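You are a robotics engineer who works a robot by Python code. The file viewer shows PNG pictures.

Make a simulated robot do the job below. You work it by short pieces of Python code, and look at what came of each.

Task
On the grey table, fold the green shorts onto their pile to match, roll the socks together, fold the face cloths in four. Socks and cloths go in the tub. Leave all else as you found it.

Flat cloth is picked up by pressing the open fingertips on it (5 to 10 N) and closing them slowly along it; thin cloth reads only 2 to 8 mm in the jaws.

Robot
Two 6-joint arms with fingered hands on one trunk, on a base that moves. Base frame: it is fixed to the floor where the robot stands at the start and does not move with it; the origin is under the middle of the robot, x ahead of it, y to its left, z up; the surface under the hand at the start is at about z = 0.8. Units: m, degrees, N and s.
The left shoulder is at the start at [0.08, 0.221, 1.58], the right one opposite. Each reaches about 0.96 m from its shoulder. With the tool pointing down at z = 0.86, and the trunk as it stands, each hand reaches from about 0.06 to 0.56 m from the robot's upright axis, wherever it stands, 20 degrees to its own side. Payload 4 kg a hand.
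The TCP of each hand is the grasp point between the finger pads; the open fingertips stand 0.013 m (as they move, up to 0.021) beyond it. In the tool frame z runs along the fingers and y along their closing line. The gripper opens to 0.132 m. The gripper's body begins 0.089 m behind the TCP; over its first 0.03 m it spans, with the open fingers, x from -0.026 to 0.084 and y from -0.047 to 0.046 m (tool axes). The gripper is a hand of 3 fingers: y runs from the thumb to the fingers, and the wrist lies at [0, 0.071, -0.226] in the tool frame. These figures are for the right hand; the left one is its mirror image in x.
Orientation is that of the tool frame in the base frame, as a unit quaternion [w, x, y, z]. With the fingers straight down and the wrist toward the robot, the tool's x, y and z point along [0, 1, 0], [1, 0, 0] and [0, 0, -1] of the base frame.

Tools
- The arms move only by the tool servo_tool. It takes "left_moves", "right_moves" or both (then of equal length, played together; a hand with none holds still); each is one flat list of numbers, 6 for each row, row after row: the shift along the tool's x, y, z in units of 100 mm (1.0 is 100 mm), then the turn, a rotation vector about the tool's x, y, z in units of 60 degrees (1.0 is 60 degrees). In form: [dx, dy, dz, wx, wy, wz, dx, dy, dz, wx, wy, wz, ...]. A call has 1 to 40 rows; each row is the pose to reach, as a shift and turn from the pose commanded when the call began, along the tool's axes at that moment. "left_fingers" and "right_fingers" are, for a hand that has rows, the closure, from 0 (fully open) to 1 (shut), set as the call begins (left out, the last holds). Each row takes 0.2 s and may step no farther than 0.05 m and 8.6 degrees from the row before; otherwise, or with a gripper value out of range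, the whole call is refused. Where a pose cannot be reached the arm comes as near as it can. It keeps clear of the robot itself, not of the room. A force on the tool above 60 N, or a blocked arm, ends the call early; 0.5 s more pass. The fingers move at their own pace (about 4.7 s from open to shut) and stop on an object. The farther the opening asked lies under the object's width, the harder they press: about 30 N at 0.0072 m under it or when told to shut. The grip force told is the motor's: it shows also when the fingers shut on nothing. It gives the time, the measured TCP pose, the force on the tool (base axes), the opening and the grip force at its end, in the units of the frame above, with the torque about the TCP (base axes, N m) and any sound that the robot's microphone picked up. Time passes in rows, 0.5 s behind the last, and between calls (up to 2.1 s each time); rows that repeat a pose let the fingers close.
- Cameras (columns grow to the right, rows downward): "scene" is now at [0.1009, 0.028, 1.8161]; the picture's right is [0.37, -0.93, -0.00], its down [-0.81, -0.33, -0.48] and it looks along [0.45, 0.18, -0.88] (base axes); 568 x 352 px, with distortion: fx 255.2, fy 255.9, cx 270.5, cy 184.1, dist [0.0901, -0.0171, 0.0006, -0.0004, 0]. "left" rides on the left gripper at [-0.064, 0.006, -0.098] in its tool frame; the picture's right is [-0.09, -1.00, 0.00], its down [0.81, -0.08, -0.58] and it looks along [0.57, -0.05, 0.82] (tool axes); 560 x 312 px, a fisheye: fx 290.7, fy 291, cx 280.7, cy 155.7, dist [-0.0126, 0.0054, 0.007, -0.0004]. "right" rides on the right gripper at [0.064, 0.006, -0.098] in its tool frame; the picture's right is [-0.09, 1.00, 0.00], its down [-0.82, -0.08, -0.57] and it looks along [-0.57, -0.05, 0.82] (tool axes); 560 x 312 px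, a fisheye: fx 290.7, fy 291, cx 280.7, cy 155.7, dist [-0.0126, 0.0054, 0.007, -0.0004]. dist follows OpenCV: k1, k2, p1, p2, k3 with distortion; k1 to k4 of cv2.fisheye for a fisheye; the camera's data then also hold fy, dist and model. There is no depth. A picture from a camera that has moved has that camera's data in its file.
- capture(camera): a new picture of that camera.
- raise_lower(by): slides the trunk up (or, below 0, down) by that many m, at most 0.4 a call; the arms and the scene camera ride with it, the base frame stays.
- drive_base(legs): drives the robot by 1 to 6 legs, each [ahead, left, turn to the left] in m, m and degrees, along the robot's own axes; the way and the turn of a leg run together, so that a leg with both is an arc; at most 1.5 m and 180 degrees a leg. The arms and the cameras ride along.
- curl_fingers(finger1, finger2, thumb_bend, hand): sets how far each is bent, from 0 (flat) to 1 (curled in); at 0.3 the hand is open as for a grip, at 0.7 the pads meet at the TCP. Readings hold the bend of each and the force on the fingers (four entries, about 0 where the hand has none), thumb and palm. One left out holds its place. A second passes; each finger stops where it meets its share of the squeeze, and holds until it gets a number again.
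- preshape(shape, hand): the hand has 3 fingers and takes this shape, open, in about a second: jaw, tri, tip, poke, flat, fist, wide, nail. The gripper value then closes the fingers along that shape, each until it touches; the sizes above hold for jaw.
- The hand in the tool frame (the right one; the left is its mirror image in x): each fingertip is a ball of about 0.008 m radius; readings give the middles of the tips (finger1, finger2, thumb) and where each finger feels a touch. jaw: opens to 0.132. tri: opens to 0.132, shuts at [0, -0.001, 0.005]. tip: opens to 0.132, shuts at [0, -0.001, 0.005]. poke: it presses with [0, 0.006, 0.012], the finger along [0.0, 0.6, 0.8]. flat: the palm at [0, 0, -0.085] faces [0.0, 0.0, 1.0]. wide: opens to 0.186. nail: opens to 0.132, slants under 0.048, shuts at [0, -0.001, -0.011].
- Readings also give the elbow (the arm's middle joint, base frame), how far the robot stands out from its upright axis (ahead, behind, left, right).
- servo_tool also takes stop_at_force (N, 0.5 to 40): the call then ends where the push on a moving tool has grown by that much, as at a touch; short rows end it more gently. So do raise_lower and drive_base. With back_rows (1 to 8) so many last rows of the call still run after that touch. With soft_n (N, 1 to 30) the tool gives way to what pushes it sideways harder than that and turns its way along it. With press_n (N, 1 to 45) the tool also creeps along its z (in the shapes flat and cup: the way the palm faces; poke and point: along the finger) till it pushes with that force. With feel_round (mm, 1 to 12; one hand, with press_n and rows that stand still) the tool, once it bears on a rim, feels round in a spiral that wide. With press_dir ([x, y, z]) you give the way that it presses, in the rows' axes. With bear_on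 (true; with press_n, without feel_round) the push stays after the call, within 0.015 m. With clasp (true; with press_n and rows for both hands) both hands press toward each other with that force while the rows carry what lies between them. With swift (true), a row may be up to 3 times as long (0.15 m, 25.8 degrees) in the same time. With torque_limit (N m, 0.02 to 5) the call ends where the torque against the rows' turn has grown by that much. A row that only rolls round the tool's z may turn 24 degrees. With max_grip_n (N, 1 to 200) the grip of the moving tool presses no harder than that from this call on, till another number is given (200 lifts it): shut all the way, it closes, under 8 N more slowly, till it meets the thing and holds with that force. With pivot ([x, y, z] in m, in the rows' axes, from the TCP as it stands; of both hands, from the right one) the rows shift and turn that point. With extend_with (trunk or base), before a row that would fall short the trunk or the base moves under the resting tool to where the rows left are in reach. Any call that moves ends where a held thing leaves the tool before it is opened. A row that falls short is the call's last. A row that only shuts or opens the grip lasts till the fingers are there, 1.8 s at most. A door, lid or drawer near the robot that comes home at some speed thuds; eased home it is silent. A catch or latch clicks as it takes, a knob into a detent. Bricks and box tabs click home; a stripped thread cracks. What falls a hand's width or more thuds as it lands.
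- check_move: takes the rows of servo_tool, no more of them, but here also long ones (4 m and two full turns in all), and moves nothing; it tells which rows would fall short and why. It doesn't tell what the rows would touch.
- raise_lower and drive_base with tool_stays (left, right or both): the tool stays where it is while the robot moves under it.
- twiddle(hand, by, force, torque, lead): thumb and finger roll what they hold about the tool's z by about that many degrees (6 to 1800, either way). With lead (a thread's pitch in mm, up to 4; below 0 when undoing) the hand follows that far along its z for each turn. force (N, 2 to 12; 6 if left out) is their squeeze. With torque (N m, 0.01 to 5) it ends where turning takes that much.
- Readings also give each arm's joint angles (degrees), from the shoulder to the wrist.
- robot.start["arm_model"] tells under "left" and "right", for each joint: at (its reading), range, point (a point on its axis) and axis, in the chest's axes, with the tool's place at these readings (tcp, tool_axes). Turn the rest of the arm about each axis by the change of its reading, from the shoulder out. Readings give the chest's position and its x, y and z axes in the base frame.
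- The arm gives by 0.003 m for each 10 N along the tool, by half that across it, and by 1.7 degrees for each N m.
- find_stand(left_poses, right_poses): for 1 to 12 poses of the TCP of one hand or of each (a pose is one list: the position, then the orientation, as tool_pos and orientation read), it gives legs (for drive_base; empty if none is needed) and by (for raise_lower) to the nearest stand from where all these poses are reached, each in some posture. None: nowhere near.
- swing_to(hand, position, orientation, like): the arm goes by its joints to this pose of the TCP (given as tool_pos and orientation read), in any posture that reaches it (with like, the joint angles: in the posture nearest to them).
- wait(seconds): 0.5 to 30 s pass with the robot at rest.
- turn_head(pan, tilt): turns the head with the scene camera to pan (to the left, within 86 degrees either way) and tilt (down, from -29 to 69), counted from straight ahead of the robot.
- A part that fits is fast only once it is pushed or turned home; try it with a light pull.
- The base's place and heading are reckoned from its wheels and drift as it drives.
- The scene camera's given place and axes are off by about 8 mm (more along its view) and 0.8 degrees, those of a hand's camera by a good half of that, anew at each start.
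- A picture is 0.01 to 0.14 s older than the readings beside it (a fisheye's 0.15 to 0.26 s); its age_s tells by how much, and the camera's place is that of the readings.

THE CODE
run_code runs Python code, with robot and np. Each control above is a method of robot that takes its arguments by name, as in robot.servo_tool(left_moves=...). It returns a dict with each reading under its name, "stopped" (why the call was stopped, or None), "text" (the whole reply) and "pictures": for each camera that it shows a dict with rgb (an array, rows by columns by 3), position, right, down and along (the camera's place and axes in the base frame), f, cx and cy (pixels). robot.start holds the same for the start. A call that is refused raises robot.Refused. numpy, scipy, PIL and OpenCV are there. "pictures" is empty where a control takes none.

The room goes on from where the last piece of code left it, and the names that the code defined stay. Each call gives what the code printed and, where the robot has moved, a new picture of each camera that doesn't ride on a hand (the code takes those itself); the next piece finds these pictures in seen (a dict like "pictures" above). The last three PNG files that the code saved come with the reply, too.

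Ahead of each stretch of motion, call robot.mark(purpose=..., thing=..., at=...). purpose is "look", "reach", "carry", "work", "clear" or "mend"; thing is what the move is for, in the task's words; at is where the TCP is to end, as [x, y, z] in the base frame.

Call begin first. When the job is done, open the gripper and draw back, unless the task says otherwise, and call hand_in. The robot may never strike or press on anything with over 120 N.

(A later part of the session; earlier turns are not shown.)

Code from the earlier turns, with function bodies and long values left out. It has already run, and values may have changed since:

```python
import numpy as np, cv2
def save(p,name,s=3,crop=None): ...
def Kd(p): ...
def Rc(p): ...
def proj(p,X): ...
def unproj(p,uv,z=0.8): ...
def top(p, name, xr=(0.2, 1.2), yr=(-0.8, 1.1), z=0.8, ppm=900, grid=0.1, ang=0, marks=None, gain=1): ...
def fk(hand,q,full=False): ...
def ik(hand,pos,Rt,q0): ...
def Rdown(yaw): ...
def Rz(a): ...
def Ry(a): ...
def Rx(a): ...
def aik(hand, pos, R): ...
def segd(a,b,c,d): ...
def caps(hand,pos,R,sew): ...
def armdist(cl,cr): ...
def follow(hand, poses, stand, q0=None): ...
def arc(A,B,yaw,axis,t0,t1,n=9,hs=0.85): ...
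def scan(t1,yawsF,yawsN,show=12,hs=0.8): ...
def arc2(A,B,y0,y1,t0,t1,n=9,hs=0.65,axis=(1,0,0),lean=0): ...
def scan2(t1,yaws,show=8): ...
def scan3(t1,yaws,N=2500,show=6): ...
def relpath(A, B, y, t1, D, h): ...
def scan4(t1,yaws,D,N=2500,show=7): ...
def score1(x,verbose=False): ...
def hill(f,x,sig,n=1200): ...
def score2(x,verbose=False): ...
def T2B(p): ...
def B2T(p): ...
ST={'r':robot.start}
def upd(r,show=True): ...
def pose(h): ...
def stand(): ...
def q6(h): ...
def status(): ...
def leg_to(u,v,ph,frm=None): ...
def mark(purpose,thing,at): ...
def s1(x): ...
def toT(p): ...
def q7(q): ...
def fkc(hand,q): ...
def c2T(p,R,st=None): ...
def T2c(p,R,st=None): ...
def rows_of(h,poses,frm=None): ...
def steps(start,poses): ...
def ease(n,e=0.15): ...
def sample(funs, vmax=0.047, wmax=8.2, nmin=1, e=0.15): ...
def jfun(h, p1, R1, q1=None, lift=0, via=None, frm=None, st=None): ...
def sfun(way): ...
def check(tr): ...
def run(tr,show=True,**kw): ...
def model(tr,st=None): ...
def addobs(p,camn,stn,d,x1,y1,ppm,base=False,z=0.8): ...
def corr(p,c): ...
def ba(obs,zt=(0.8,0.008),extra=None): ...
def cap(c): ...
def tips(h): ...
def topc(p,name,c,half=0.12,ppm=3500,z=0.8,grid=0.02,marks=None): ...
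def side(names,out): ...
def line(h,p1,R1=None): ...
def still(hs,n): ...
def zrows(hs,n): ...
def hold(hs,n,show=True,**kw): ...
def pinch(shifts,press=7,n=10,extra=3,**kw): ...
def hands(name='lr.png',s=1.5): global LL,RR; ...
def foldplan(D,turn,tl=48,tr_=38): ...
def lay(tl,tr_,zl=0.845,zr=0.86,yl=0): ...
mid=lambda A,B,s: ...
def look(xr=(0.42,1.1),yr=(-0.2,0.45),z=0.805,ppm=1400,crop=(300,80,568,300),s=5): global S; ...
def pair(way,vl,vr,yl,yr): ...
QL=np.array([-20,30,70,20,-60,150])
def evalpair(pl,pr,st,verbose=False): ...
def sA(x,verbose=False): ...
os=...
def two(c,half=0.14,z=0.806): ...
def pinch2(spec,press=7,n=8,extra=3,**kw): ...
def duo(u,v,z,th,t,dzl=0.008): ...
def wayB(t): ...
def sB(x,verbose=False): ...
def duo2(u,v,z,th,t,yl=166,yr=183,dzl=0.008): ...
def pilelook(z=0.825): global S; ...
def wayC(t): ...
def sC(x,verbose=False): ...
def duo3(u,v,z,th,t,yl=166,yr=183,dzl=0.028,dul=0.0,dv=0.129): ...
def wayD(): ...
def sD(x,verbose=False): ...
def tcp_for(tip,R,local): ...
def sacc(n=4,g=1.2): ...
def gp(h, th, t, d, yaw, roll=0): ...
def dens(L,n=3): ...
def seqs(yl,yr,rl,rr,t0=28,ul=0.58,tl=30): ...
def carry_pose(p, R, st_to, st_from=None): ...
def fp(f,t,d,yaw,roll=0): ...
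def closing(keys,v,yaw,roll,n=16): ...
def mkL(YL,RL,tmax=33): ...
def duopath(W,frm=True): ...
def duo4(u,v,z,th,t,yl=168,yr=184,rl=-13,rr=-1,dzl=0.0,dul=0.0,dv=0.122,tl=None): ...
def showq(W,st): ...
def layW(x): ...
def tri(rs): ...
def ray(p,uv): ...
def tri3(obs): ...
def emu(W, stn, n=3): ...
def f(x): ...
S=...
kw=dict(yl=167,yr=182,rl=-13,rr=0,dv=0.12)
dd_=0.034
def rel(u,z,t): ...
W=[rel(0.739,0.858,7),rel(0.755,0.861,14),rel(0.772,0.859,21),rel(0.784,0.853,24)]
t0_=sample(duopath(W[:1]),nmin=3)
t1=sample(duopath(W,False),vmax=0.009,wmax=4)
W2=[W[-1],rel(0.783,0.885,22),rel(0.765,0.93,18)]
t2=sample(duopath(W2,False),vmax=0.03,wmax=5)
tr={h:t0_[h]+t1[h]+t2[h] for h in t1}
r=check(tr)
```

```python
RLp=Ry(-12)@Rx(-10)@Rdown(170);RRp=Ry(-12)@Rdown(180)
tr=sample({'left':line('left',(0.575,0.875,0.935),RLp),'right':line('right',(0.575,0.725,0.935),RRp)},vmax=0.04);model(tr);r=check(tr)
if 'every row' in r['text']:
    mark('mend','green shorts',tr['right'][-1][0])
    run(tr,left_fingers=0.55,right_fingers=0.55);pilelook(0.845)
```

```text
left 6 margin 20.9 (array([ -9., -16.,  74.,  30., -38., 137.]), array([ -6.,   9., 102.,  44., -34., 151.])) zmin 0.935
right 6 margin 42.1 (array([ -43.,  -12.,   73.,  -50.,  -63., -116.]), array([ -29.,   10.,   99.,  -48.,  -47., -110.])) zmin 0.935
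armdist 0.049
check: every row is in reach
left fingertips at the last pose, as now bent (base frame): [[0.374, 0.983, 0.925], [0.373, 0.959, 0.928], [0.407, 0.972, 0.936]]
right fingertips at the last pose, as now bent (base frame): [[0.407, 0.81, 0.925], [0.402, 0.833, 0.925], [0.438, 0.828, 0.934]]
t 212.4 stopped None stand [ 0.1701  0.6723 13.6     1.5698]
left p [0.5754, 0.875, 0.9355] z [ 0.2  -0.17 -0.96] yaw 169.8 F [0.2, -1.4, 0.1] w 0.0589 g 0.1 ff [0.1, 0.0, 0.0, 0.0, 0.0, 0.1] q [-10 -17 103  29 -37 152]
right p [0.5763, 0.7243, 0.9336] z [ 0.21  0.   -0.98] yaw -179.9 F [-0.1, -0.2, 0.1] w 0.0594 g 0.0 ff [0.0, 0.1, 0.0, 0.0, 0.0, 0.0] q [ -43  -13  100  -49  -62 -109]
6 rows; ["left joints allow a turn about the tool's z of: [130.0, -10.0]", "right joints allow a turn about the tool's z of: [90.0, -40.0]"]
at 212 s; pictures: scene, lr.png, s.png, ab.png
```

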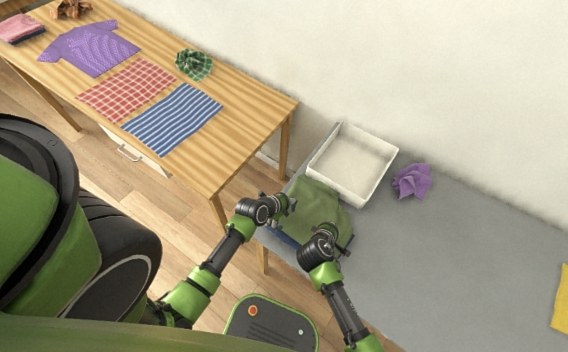

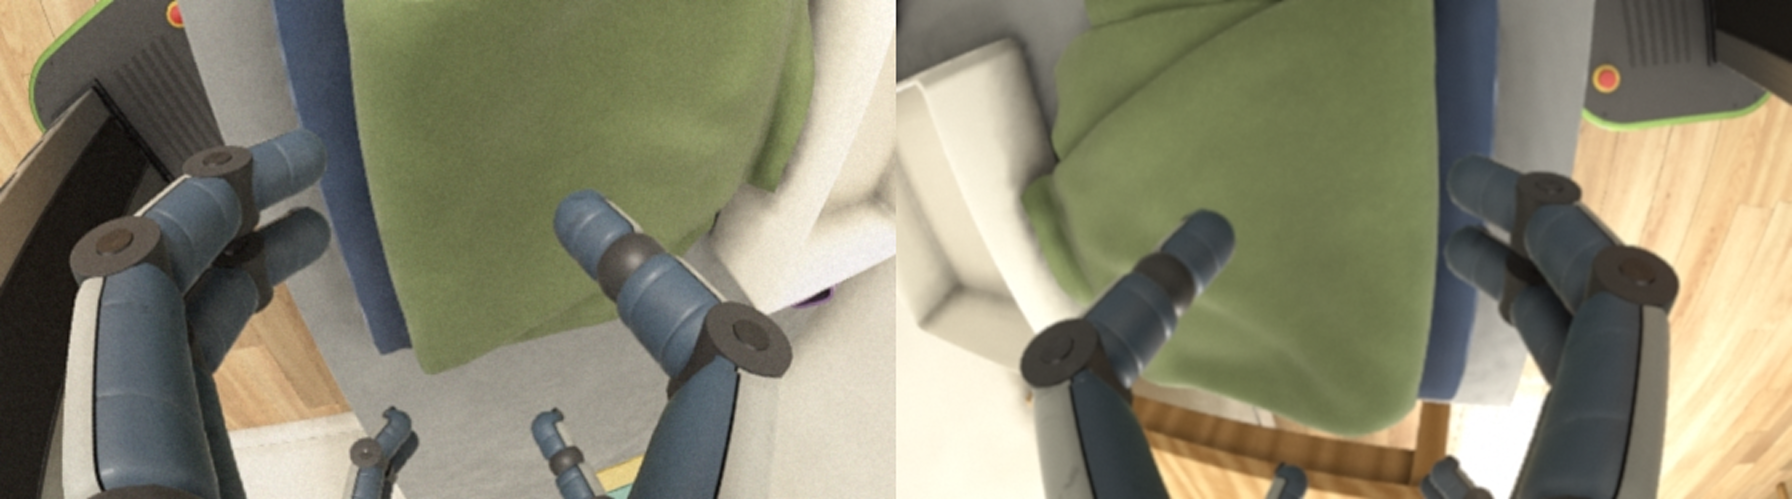

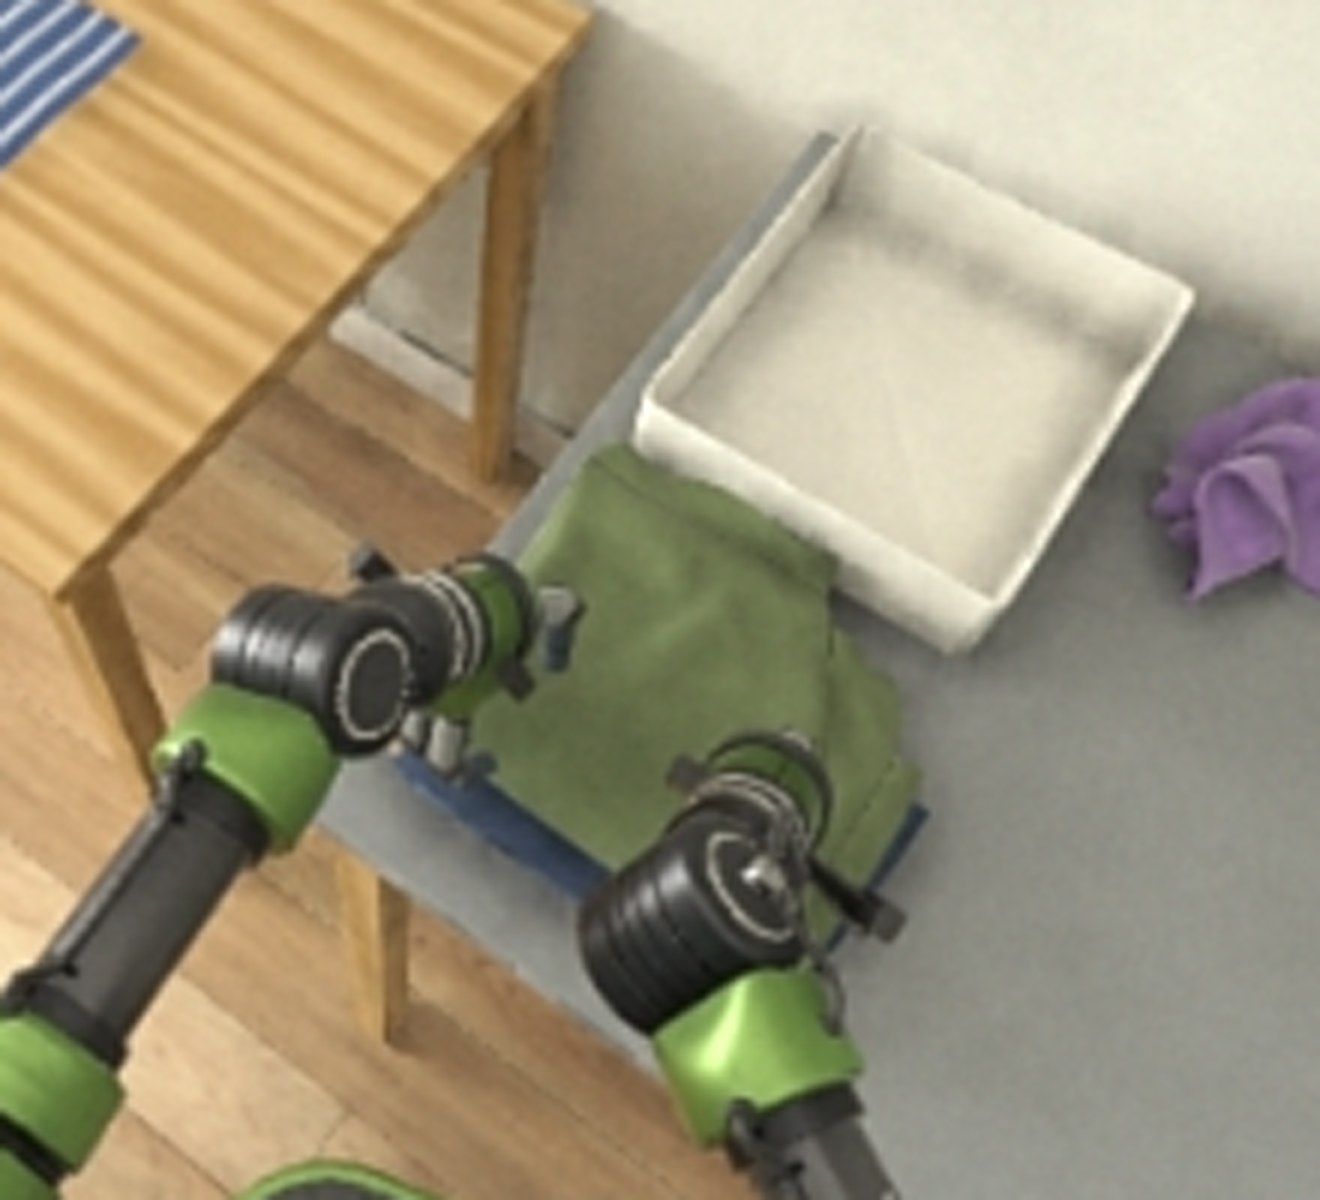

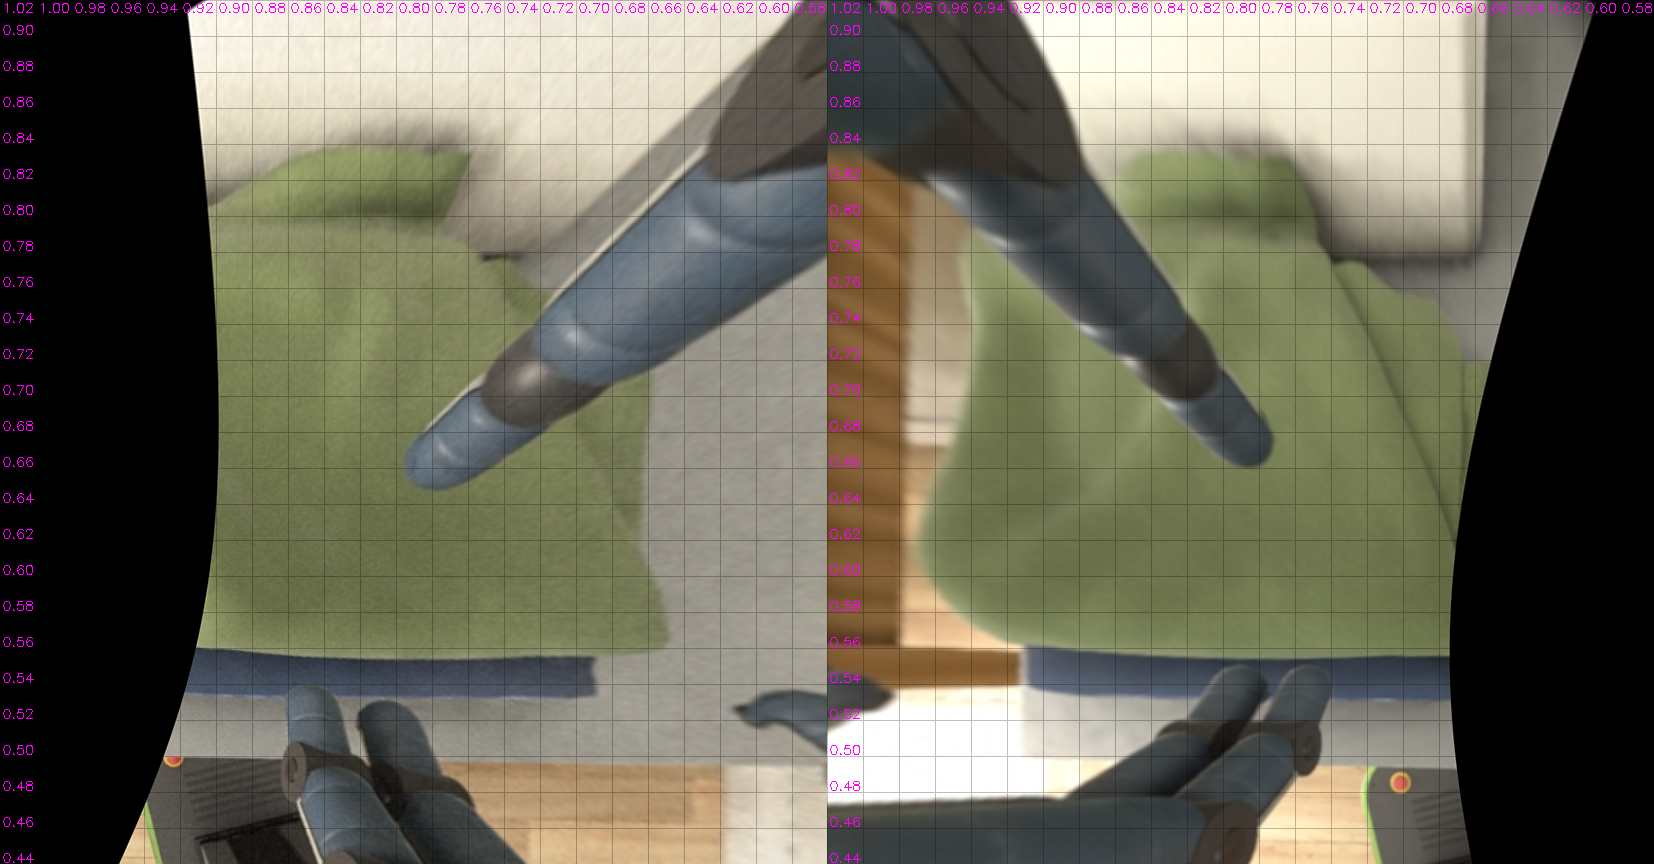

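```python
def ft(u,z): return fp((u,0.885,z+0.001),13,0.075,171,-8),fp((u,0.765,z-0.002),13,0.075,180,0)
W=[ft(0.63,0.895),ft(0.638,0.854)]
t1=sample(duopath(W),vmax=0.025,wmax=5)
model(t1);r=check(t1)
if 'every row' in r['text']:
    mark('mend','green shorts',ft(0.605,0.854)[1][0])
    run(t1);print(tips('left').round(3),tips('right').round(3))
    t2=sample(duopath([ft(0.604,0.854)]),vmax=0.009)
    t3=sample(duopath([ft(0.604,0.854),ft(0.604,0.885),ft(0.595,0.94)],False),vmax=0.03)
    if max(ST['r']['left_ft_force'][2],ST['r']['right_ft_force'][2])<4.5:
        run({h:t2[h]+t3[h] for h in t2})
    pilelook(0.845)
```

```text
left 7 margin 19.3 (array([-11., -14.,  74.,  28., -38., 145.]), array([ -9.,   1., 100.,  34., -26., 153.])) zmin 0.869
right 7 margin 42.6 (array([ -42.,  -10.,   69.,  -54.,  -61., -111.]), array([ -35.,    5.,   97.,  -48.,  -48., -103.])) zmin 0.865
armdist 0.032
check: every row is in reach
left fingertips at the last pose, as now bent (base frame): [[0.448, 1.007, 0.854], [0.449, 0.983, 0.856], [0.522, 0.998, 0.874]]
right fingertips at the last pose, as now bent (base frame): [[0.474, 0.865, 0.852], [0.469, 0.889, 0.852], [0.545, 0.892, 0.87]]
t 215.1 stopped None stand [ 0.1701  0.6723 13.6     1.5698]
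left p [0.6725, 0.8798, 0.8686] z [ 0.22 -0.14 -0.97] yaw 170.9 F [0.0, -1.7, 1.0] w 0.0594 g 0.0 ff [0.0, 0.0, 0.1, 0.0, 0.1, 0.1] q [-11   0  75  34 -26 146]
right p [0.672, 0.7648, 0.866] z [ 0.22 -0.   -0.98] yaw -179.9 F [0.4, -0.1, 0.8] w 0.0594 g 0.1 ff [0.1, 0.1, 0.0, 0.0, 0.0, 0.0] q [ -35    4   71  -53  -48 -104]
7 rows; ["left joints allow a turn about the tool's z of: [330.0, 0.0]", "right joints allow a turn about the tool's z of: [310.0, -40.0]"]
[[0.639 0.896 0.853]
 [0.636 0.873 0.856]
 [0.711 0.873 0.874]] [[0.636 0.752 0.853]
 [0.636 0.777 0.853]
 [0.711 0.765 0.871]]
t 217.3 stopped None stand [ 0.1701  0.6723 13.6     1.5698]
left p [0.6294, 0.8802, 0.9545] z [ 0.22 -0.13 -0.97] yaw 170.6 F [0.0, -0.4, -0.3] w 0.0594 g 0.0 ff [0.0, 0.0, 0.0, 0.1, 0.1, 0.1] q [-11 -10 100  22 -39 159]
right p [0.631, 0.765, 0.9505] z [ 0.23  0.   -0.97] yaw 179.9 F [0.6, -0.5, -0.4] w 0.0594 g 0.1 ff [0.0, 0.1, 0.1, 0.0, 0.0, 0.1] q [ -40   -4   94  -47  -62 -114]
8 rows; ["left joints allow a turn about the tool's z of: [130.0, 0.0]", "right joints allow a turn about the tool's z of: [90.0, -40.0]"]
at 217 s; pictures: scene, lr.png, s.png, ab.png
```

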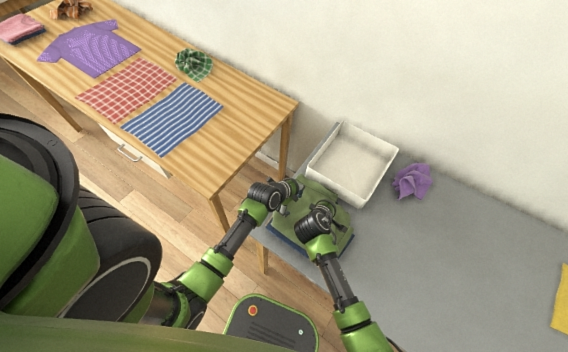

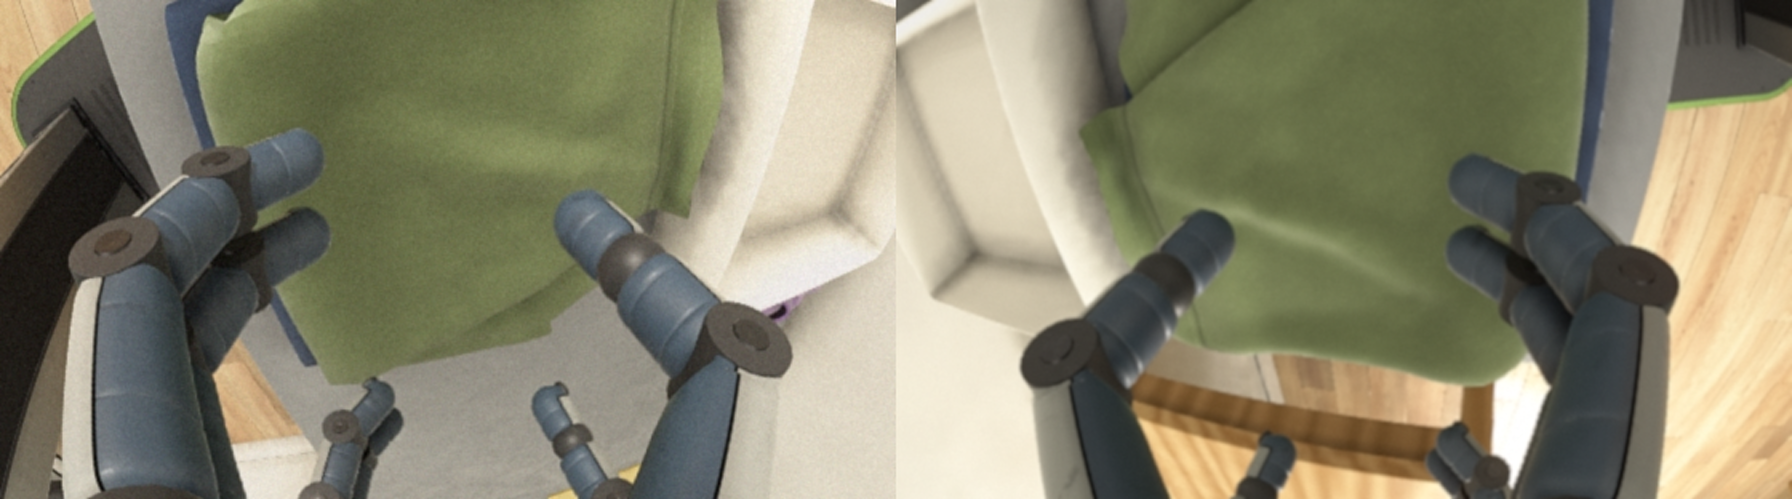

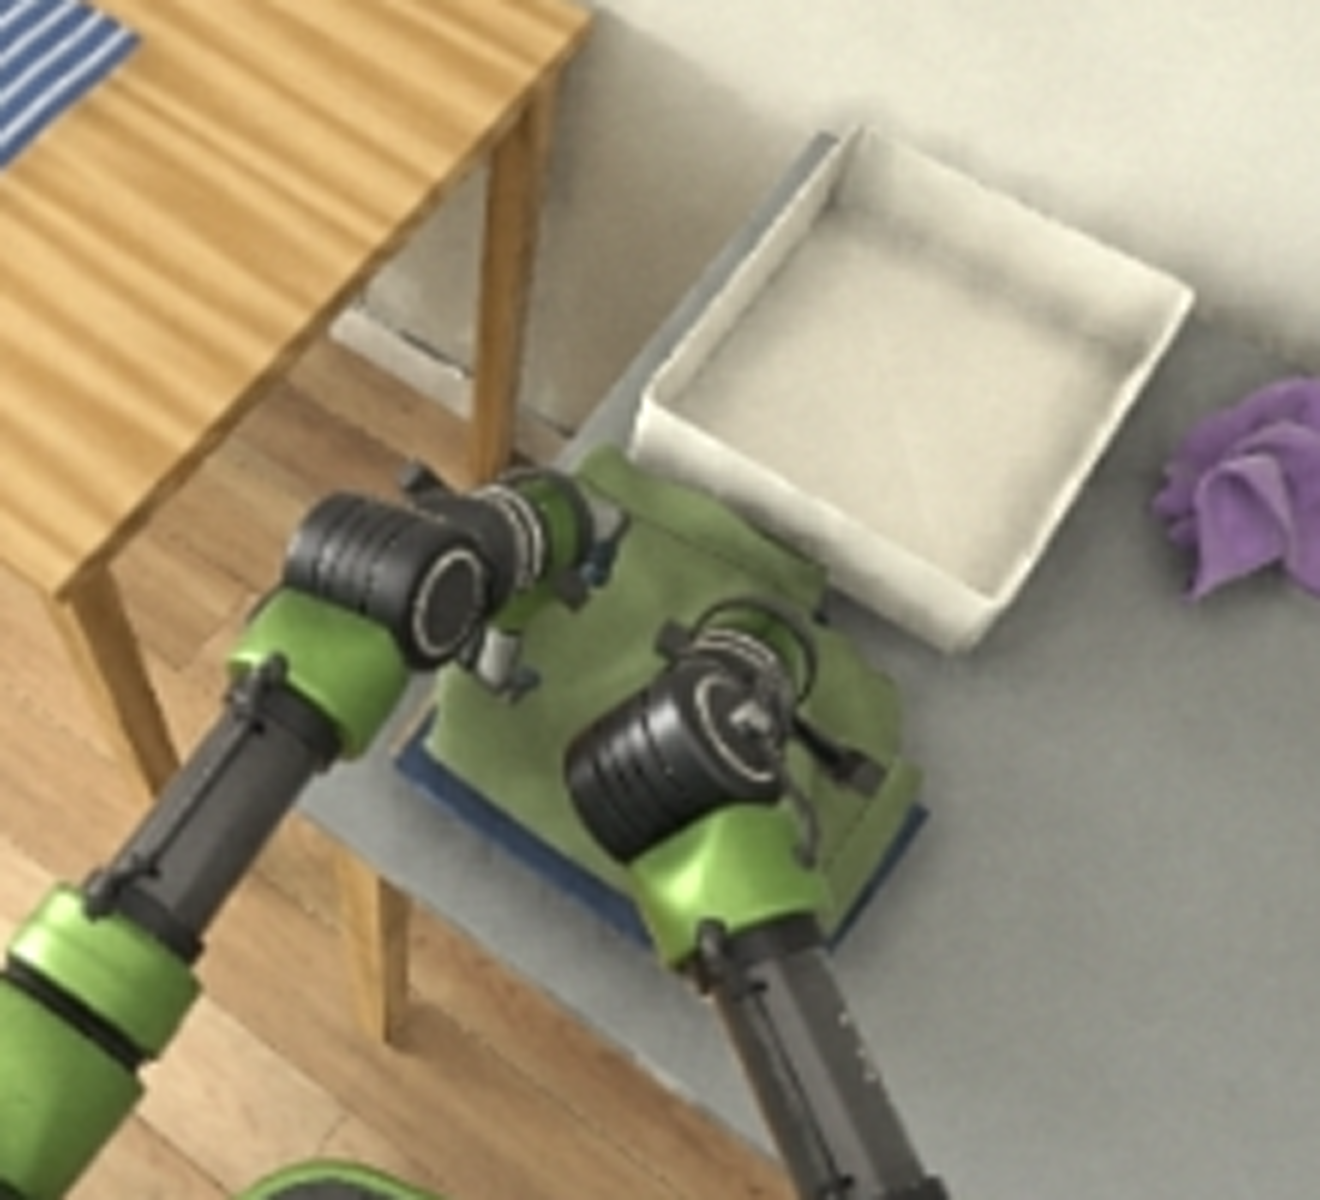

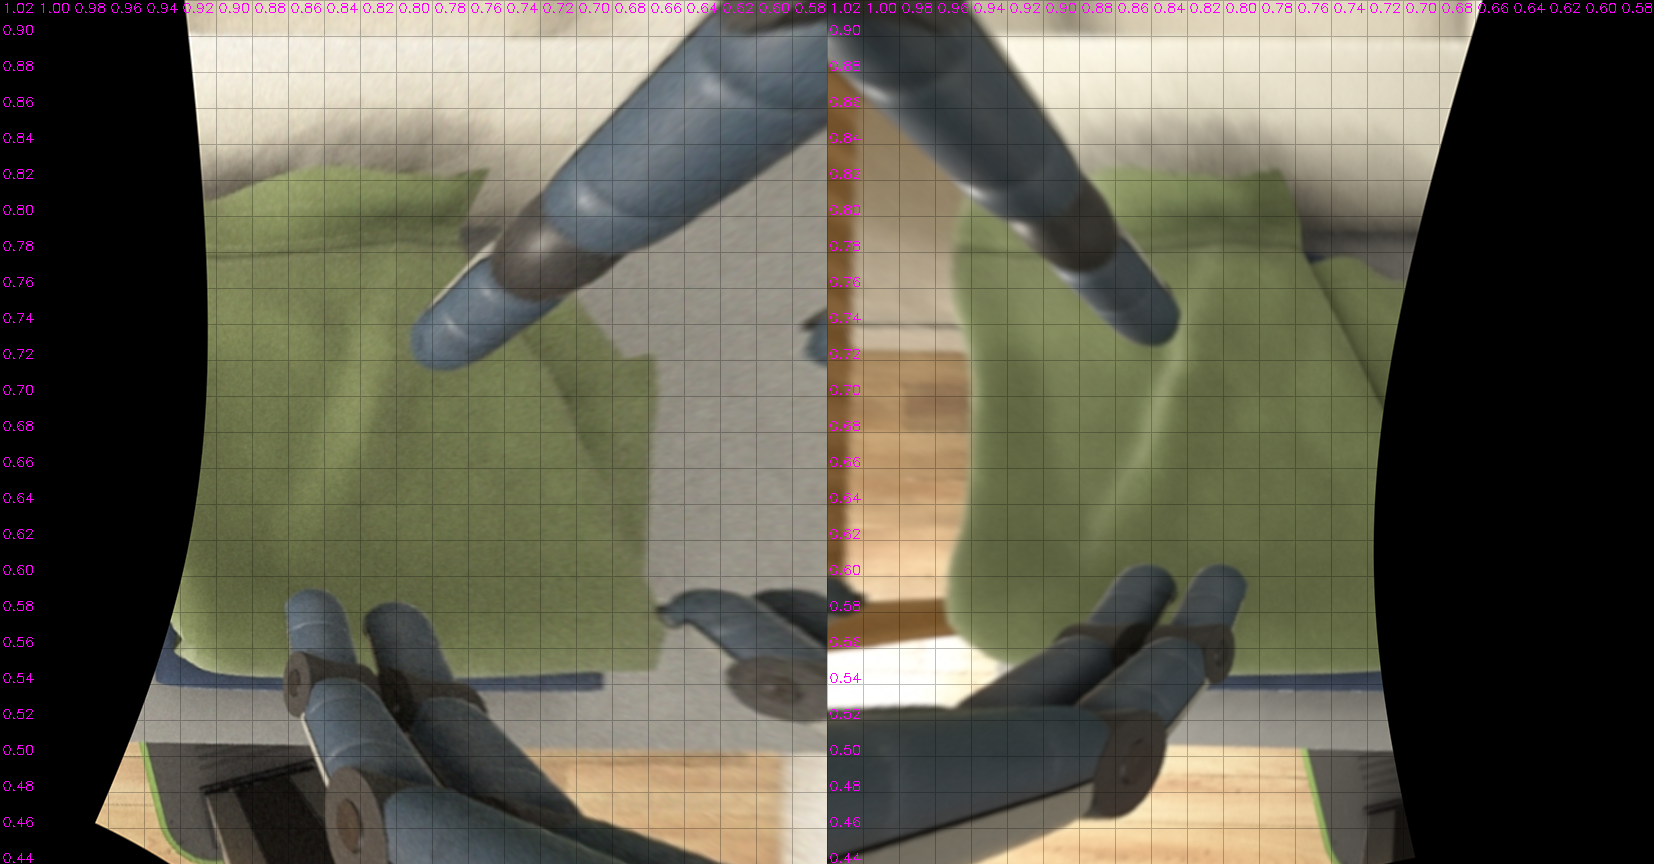

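```python
def cam_at(S,stn):
    s=stand();D=Rz(stn[2]-s[2]);c=dict(S)
    c['position']=np.array([stn[0],stn[1],0])+D@(np.array(S['position'])-[s[0],s[1],0])+[0,0,stn[3]-s[3]]
    for k in('right','down','along'): c[k]=D@np.array(S[k])
    return c
C0=cam_at(S,(0.1014,0.1379,-7.1,1.5698))
for nm,pts in{'s1':[(612,862),(638,903),(700,905),(850,830),(858,790),(848,630),(780,620),(760,785),(645,830)],'s2':[(840,912),(866,957),(930,965),(1100,915),(1112,880),(1105,703),(1032,687),(1008,845),(878,882)]}.items():
    print(nm,[unproj(C0,(230+x/5,80+y/5),0.803)[0][:2].round(3).tolist() for x,y in pts])
```

```text
s1 [[0.53, -0.097], [0.504, -0.119], [0.515, -0.164], [0.603, -0.271], [0.637, -0.277], [0.777, -0.27], [0.772, -0.215], [0.621, -0.204], [0.562, -0.12]]
s2 [[0.537, -0.264], [0.509, -0.281], [0.516, -0.326], [0.586, -0.445], [0.615, -0.456], [0.762, -0.464], [0.762, -0.41], [0.623, -0.385], [0.568, -0.291]]
at 217 s; pictures: none, as the robot has not moved
```

```python
def hp(p,yaw,t=0,roll=0):
    # TCP pose; t>0: wrist leans to the fingers' side; roll about the closing line (as Rx for yaw 180)
    return np.array(p,float),Rz(yaw-180)@Ry(-t)@Rx(roll)@Rdown(180)
def sockseq(x):
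    yA,yB,rl=x[4],x[5],x[6]
    pl=[hp((0.535,-0.30,0.815),yA),hp((0.52,-0.24,0.93),yA+3),hp((0.535,-0.135,0.82),yA+7),hp((0.47,-0.17,0.83),148,-12,rl),hp((0.46,-0.17,0.815),148,30,rl)]
    pr=[hp((0.735,-0.433,0.815),yB),hp((0.72,-0.37,0.93),yB+3),hp((0.748,-0.242,0.82),yB+7),hp((0.70,-0.2,0.82),yB+20),hp((0.68,-0.3,0.93),yB+10)]
    ql=[pl[-1],hp((0.52,-0.2,0.83),148,-30,rl),hp((0.53,-0.21,0.82),160,30,rl),hp((0.58,-0.21,0.83),170,-25,rl),hp((0.54,-0.21,0.82),178,25,rl),hp((0.58,-0.21,0.83),178,-20,rl)]
    return dens(pl,2),dens(pr,2),dens(ql,3)
def f(x):
    if not(x[0]<0.2 and x[1]>-0.66 and 1.3<x[3]<1.6 and -8<x[6]<8): return -200
    pl,pr,ql=sockseq(x);m=follow('left',pl+ql,x[:4],QL)
    if m[1] is None: return -150
    return min(evalpair(pl,pr,x[:4]),m[0],12)-0.03*abs(x[4]-122)-0.03*abs(x[5]-173)-0.1*abs(x[6])-5*abs(x[3]-1.5)
best=[]
for x0 in([0.1,-0.45,15,1.45,122,173,0],[0.12,-0.55,25,1.42,122,173,0],[0.1,-0.35,0,1.45,122,173,0]):
    x,b=hill(f,x0,[0.03,0.03,5,0.03,5,5,2],900);print(np.round(x,3).tolist(),round(b,1));best.append((b,x))
xb=max(best,key=lambda a:a[0])[1];pl,pr,ql=sockseq(xb);evalpair(pl,pr,xb[:4],True);print(np.round(follow('left',pl+ql,xb[:4],QL)[1][len(pl):].T).astype(int))
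```

```text
[0.19, -0.593, 45.617, 1.5, 121.887, 173.194, -0.004] 12.0
[0.197, -0.608, 47.095, 1.5, 122.083, 173.209, -0.01] 12.0
[0.199, -0.509, 9.301, 1.441, 104.446, 177.922, 3.083] 3.8
[[-26 -22 -18 -13  -9 -11 -14  -3   8]
 [ 11   9  10  15  24  15   8   4   6]
 [ 69  81  90  74  51  66  76  76  64]
 [ 41  40  40  40  41  34  26  50  73]
 [-74 -84 -92 -86 -77 -75 -73 -72 -79]
 [ 93  98 102  92  81  97 111  92  72]] 
 [[   0   -4   -7  -11  -13  -16  -19  -18  -16]
 [   1    2    5   14   30   29   30   17    9]
 [  81   90   96   75   41   42   41   71   90]
 [ -36  -34  -33  -36  -42  -41  -40  -35  -34]
 [ -60  -70  -78  -69  -55  -53  -51  -67  -78]
 [-115 -119 -123 -115 -102 -105 -108 -117 -121]] 0.06418365153893553
[[  8  -5 -17 -27 -20 -13  -6 -15 -22 -28 -24 -19 -14 -19 -23 -26]
 [  6   5  11  22  12   5   3   7  17  34  17   6  -2   5  15  29]
 [ 64  74  72  56  71  75  68  72  64  38  64  74  76  75  66  47]
 [ 73  51  28   8  25  49  78  49  24   8  18  35  68  35  18   8]
 [-79 -70 -70 -72 -65 -57 -56 -51 -56 -59 -54 -42 -33 -39 -50 -57]
 [ 72  93 113 128 119 104  80 110 134 149 143 130 100 132 148 155]]
at 217 s; pictures: none, as the robot has not moved
```

```python
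def f(x):
    if not(x[0]<0.16 and x[1]>-0.56 and x[2]<36 and 1.3<x[3]<1.6 and -8<x[6]<8): return -200
    pl,pr,ql=sockseq(x);m=follow('left',pl+ql,x[:4],QL)
    if m[1] is None: return -150
    return min(evalpair(pl,pr,x[:4]),m[0],12)-0.03*abs(x[4]-122)-0.03*abs(x[5]-173)-0.1*abs(x[6])-5*abs(x[3]-1.5)
best=[]
for x0 in([0.15,-0.53,32,1.45,122,173,0],[0.12,-0.55,25,1.42,122,173,-4]):
    x,b=hill(f,x0,[0.03,0.03,5,0.03,5,5,2],900);print(np.round(x,3).tolist(),round(b,1));best.append((b,x))
xb=max(best,key=lambda a:a[0])[1];pl,pr,ql=sockseq(xb);evalpair(pl,pr,xb[:4],True);print(np.round(follow('left',pl+ql,xb[:4],QL)[1][len(pl):].T).astype(int))
_=emu(list(zip(pl[::2],pr[::2]))+[(q,pr[-1]) for q in ql[3::3]],xb[:4],3)
```

```text
[0.158, -0.56, 34.754, 1.462, 123.511, 172.359, -0.37] 9.5
[0.159, -0.56, 35.177, 1.467, 114.972, 168.739, -4.733] 9.6
[[-21 -17 -13  -7  -2  -5  -7   4  15]
 [  7   6   7  11  17  10   5   0  -1]
 [ 79  90  99  85  67  78  86  87  77]
 [ 40  39  40  40  40  34  26  49  71]
 [-80 -89 -98 -93 -86 -83 -80 -77 -82]
 [ 96 101 105  95  85 103 120 103  83]] 
 [[  -6  -10  -13  -17  -19  -22  -25  -23  -22]
 [   7    8   12   20   36   35   35   22   15]
 [  80   87   93   71   36   37   38   69   88]
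 [ -35  -33  -33  -35  -41  -40  -39  -34  -34]
 [ -64  -73  -81  -71  -56  -55  -53  -69  -81]
 [-118 -122 -125 -117 -102 -106 -110 -119 -123]] 0.058887710574394084
[[ 15   2 -10 -20 -14  -6   1  -8 -15 -20 -17 -12  -7 -12 -16 -19]
 [ -1   1   8  19   9   1  -3   3  13  27  13   2  -7   1  11  23]
 [ 77  85  82  67  80  85  80  83  75  55  75  85  87  86  78  62]
 [ 71  50  28  10  25  46  74  46  24  10  18  32  61  33  18  11]
 [-82 -75 -77 -81 -72 -62 -58 -56 -63 -70 -61 -48 -35 -45 -58 -67]
 [ 83 103 122 135 128 114  92 121 142 155 151 140 114 142 155 161]]
emu: every row is in reach
left
at 217 s; pictures: scene
```

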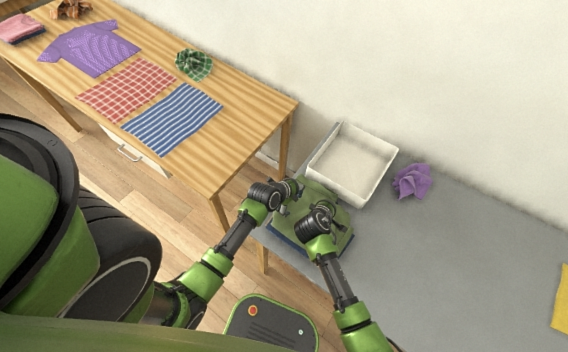

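```python
SS=np.array([0.158,-0.56,35.0,1.465])
gl=hp((0.535,-0.30,0.905),122);gr=hp((0.735,-0.433,0.905),172)
dz=stand()[3]-SS[3]
el=carry_pose(gl[0]+[0,0,dz],gl[1],SS);er=carry_pose(gr[0]+[0,0,dz],gr[1],SS);print(el[0],er[0])
tr=sample({'left':line('left',*el),'right':line('right',*er)});model(tr);r=check(tr)
if 'every row' in r['text']:
    mark('clear','green shorts',er[0])
    run(tr,left_fingers=0.8,right_fingers=0.8)
    hands(s=1.6);S=sacc();save(S,'s.png',6,(200,100,420,300));top(S,'t.png',xr=(0.44,0.92),yr=(0.56,1.02),ppm=1800,grid=0.02,z=0.84)
```

```text
[0.616  0.7768 1.0098] [0.7537 0.58   1.0098]
left 10 margin 19.2 (array([-21.,  -9.,  97.,  26., -88., 112.]), array([-11.,   5., 100.,  38., -42., 153.])) zmin 0.958
right 10 margin 39.6 (array([ -38.,   -3.,   94.,  -46.,  -75., -130.]), array([  -6.,    6.,   98.,  -30.,  -62., -115.])) zmin 0.954
armdist 0.036
check: every row is in reach
left fingertips at the last pose, as now bent (base frame): [[0.445, 0.924, 1.005], [0.424, 0.914, 1.005], [0.463, 0.848, 1.007]]
right fingertips at the last pose, as now bent (base frame): [[0.583, 0.719, 1.005], [0.59, 0.742, 1.005], [0.66, 0.707, 1.006]]
t 220.6 stopped None stand [ 0.1701  0.6723 13.6     1.5698]
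left p [0.6164, 0.7766, 1.0103] z [-0.   -0.01 -1.  ] yaw 100.6 F [1.0, -0.7, -0.2] w 0.0265 g 0.0 ff [0.1, 0.1, 0.0, 0.1, 0.1, 0.0] q [-22   5  98  38 -88 112]
right p [0.7536, 0.5805, 1.0098] z [ 0.  0. -1.] yaw 150.4 F [0.4, -0.6, 0.1] w 0.0265 g 0.0 ff [0.0, 0.0, 0.1, 0.1, 0.0, 0.0] q [  -6    5   97  -30  -76 -130]
10 rows; ["left joints allow a turn about the tool's z of: [40.0, -50.0]", "right joints allow a turn about the tool's z of: [70.0, -30.0]"]
at 221 s; pictures: scene, lr.png, s.png, t.png
```

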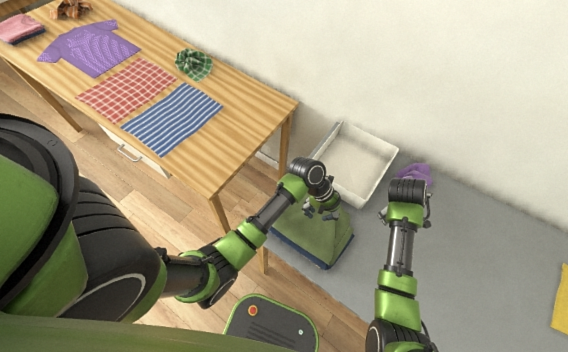

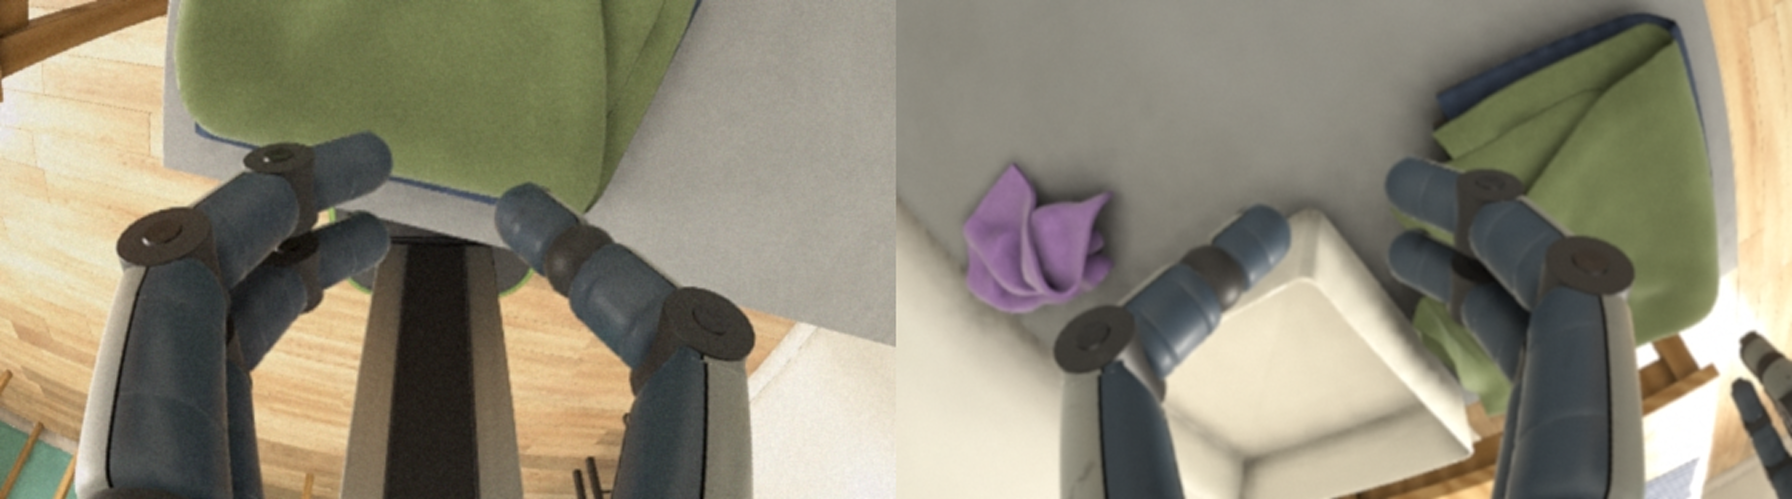

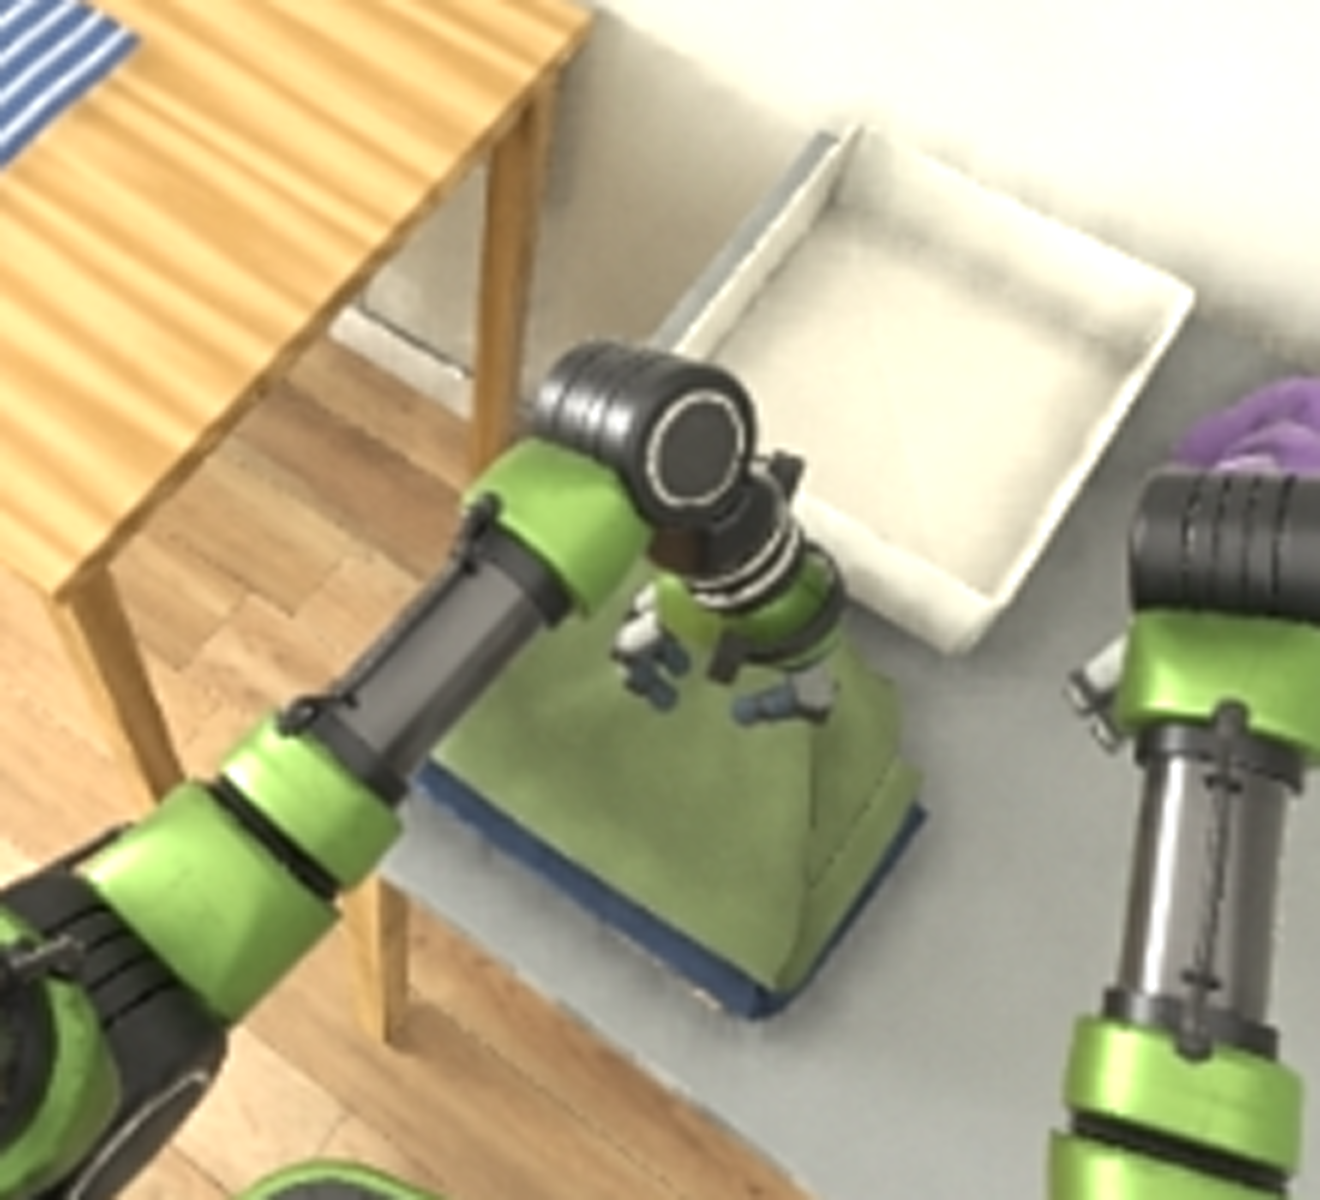

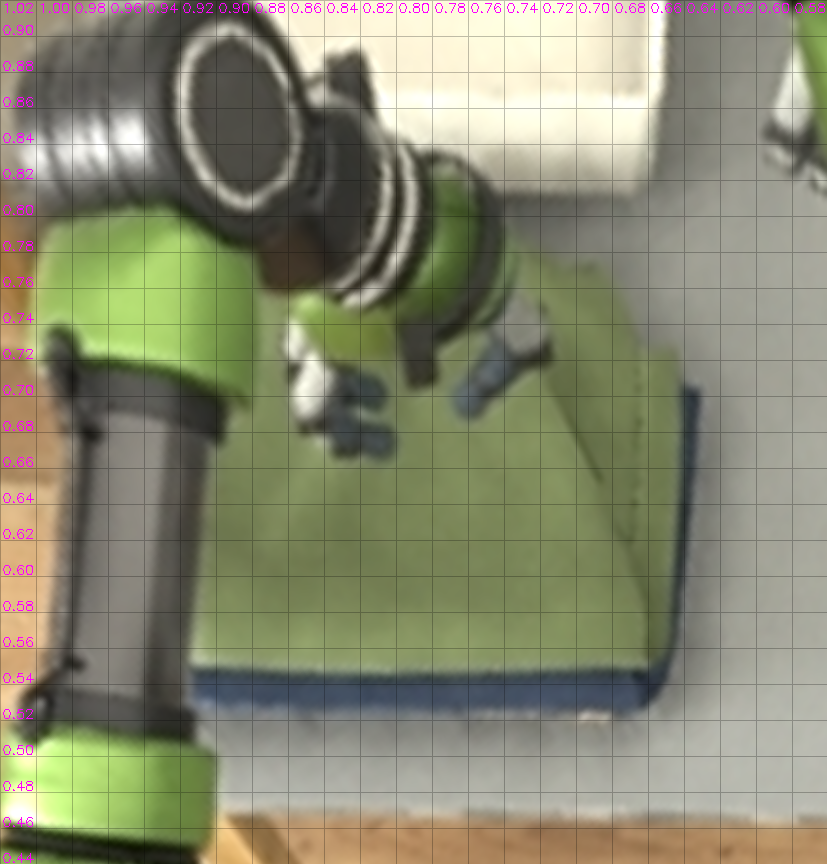

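```python
mark('reach','socks',gl[0])
r=robot.drive_base(legs=[leg_to(*SS[:3])]);upd(r);print(r['stopped'])
S_hi=sacc(2)
r=robot.raise_lower(by=float(SS[3]-stand()[3]));upd(r)
hands(s=1.6);S=sacc();top(S,'t.png',xr=(0.42,1.12),yr=(-0.62,0.05),ppm=1500,grid=0.05,z=0.803)
top(LL,'a.png',xr=(0.44,0.84),yr=(-0.5,-0.06),ppm=2000,grid=0.02,z=0.803,marks=tips('left'));top(RR,'b.png',xr=(0.44,0.84),yr=(-0.5,-0.06),ppm=2000,grid=0.02,z=0.803,marks=tips('right'));side(['a.png','b.png'],'ab.png');os.remove('a.png');os.remove('b.png')
```

```text
t 227.2 stopped None stand [ 0.1788 -0.5252 34.7     1.5698]
left p [0.5588, -0.2737, 1.0105] z [ 0.   -0.01 -1.  ] yaw 121.5 F [1.4, -0.5, 0.4] w 0.0265 g 0.0 ff [0.0, 0.0, 0.0, 0.0, 0.0, 0.1] q [-22   5  98  38 -88 113]
right p [0.757, -0.4072, 1.0097] z [ 0.  0. -1.] yaw 171.3 F [0.0, -0.2, 0.3] w 0.0265 g 0.1 ff [0.0, 0.1, 0.1, 0.0, 0.1, 0.0] q [  -6    5   97  -30  -76 -130]
None
t 229.0 stopped None stand [ 0.1788 -0.5252 34.7     1.4642]
left p [0.5589, -0.2734, 0.9067] z [ 0.   -0.01 -1.  ] yaw 121.5 F [1.4, -0.1, -0.3] w 0.0265 g 0.1 ff [0.1, 0.0, 0.0, 0.1, 0.0, 0.0] q [-22   5  98  38 -88 113]
right p [0.7574, -0.4066, 0.9056] z [ 0.  0. -1.] yaw 171.3 F [0.2, -0.2, 0.6] w 0.0265 g 0.0 ff [0.0, 0.0, 0.1, 0.0, 0.0, 0.0] q [  -6    5   98  -30  -76 -131]
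at 229 s; pictures: scene, lr.png, t.png, ab.png
```

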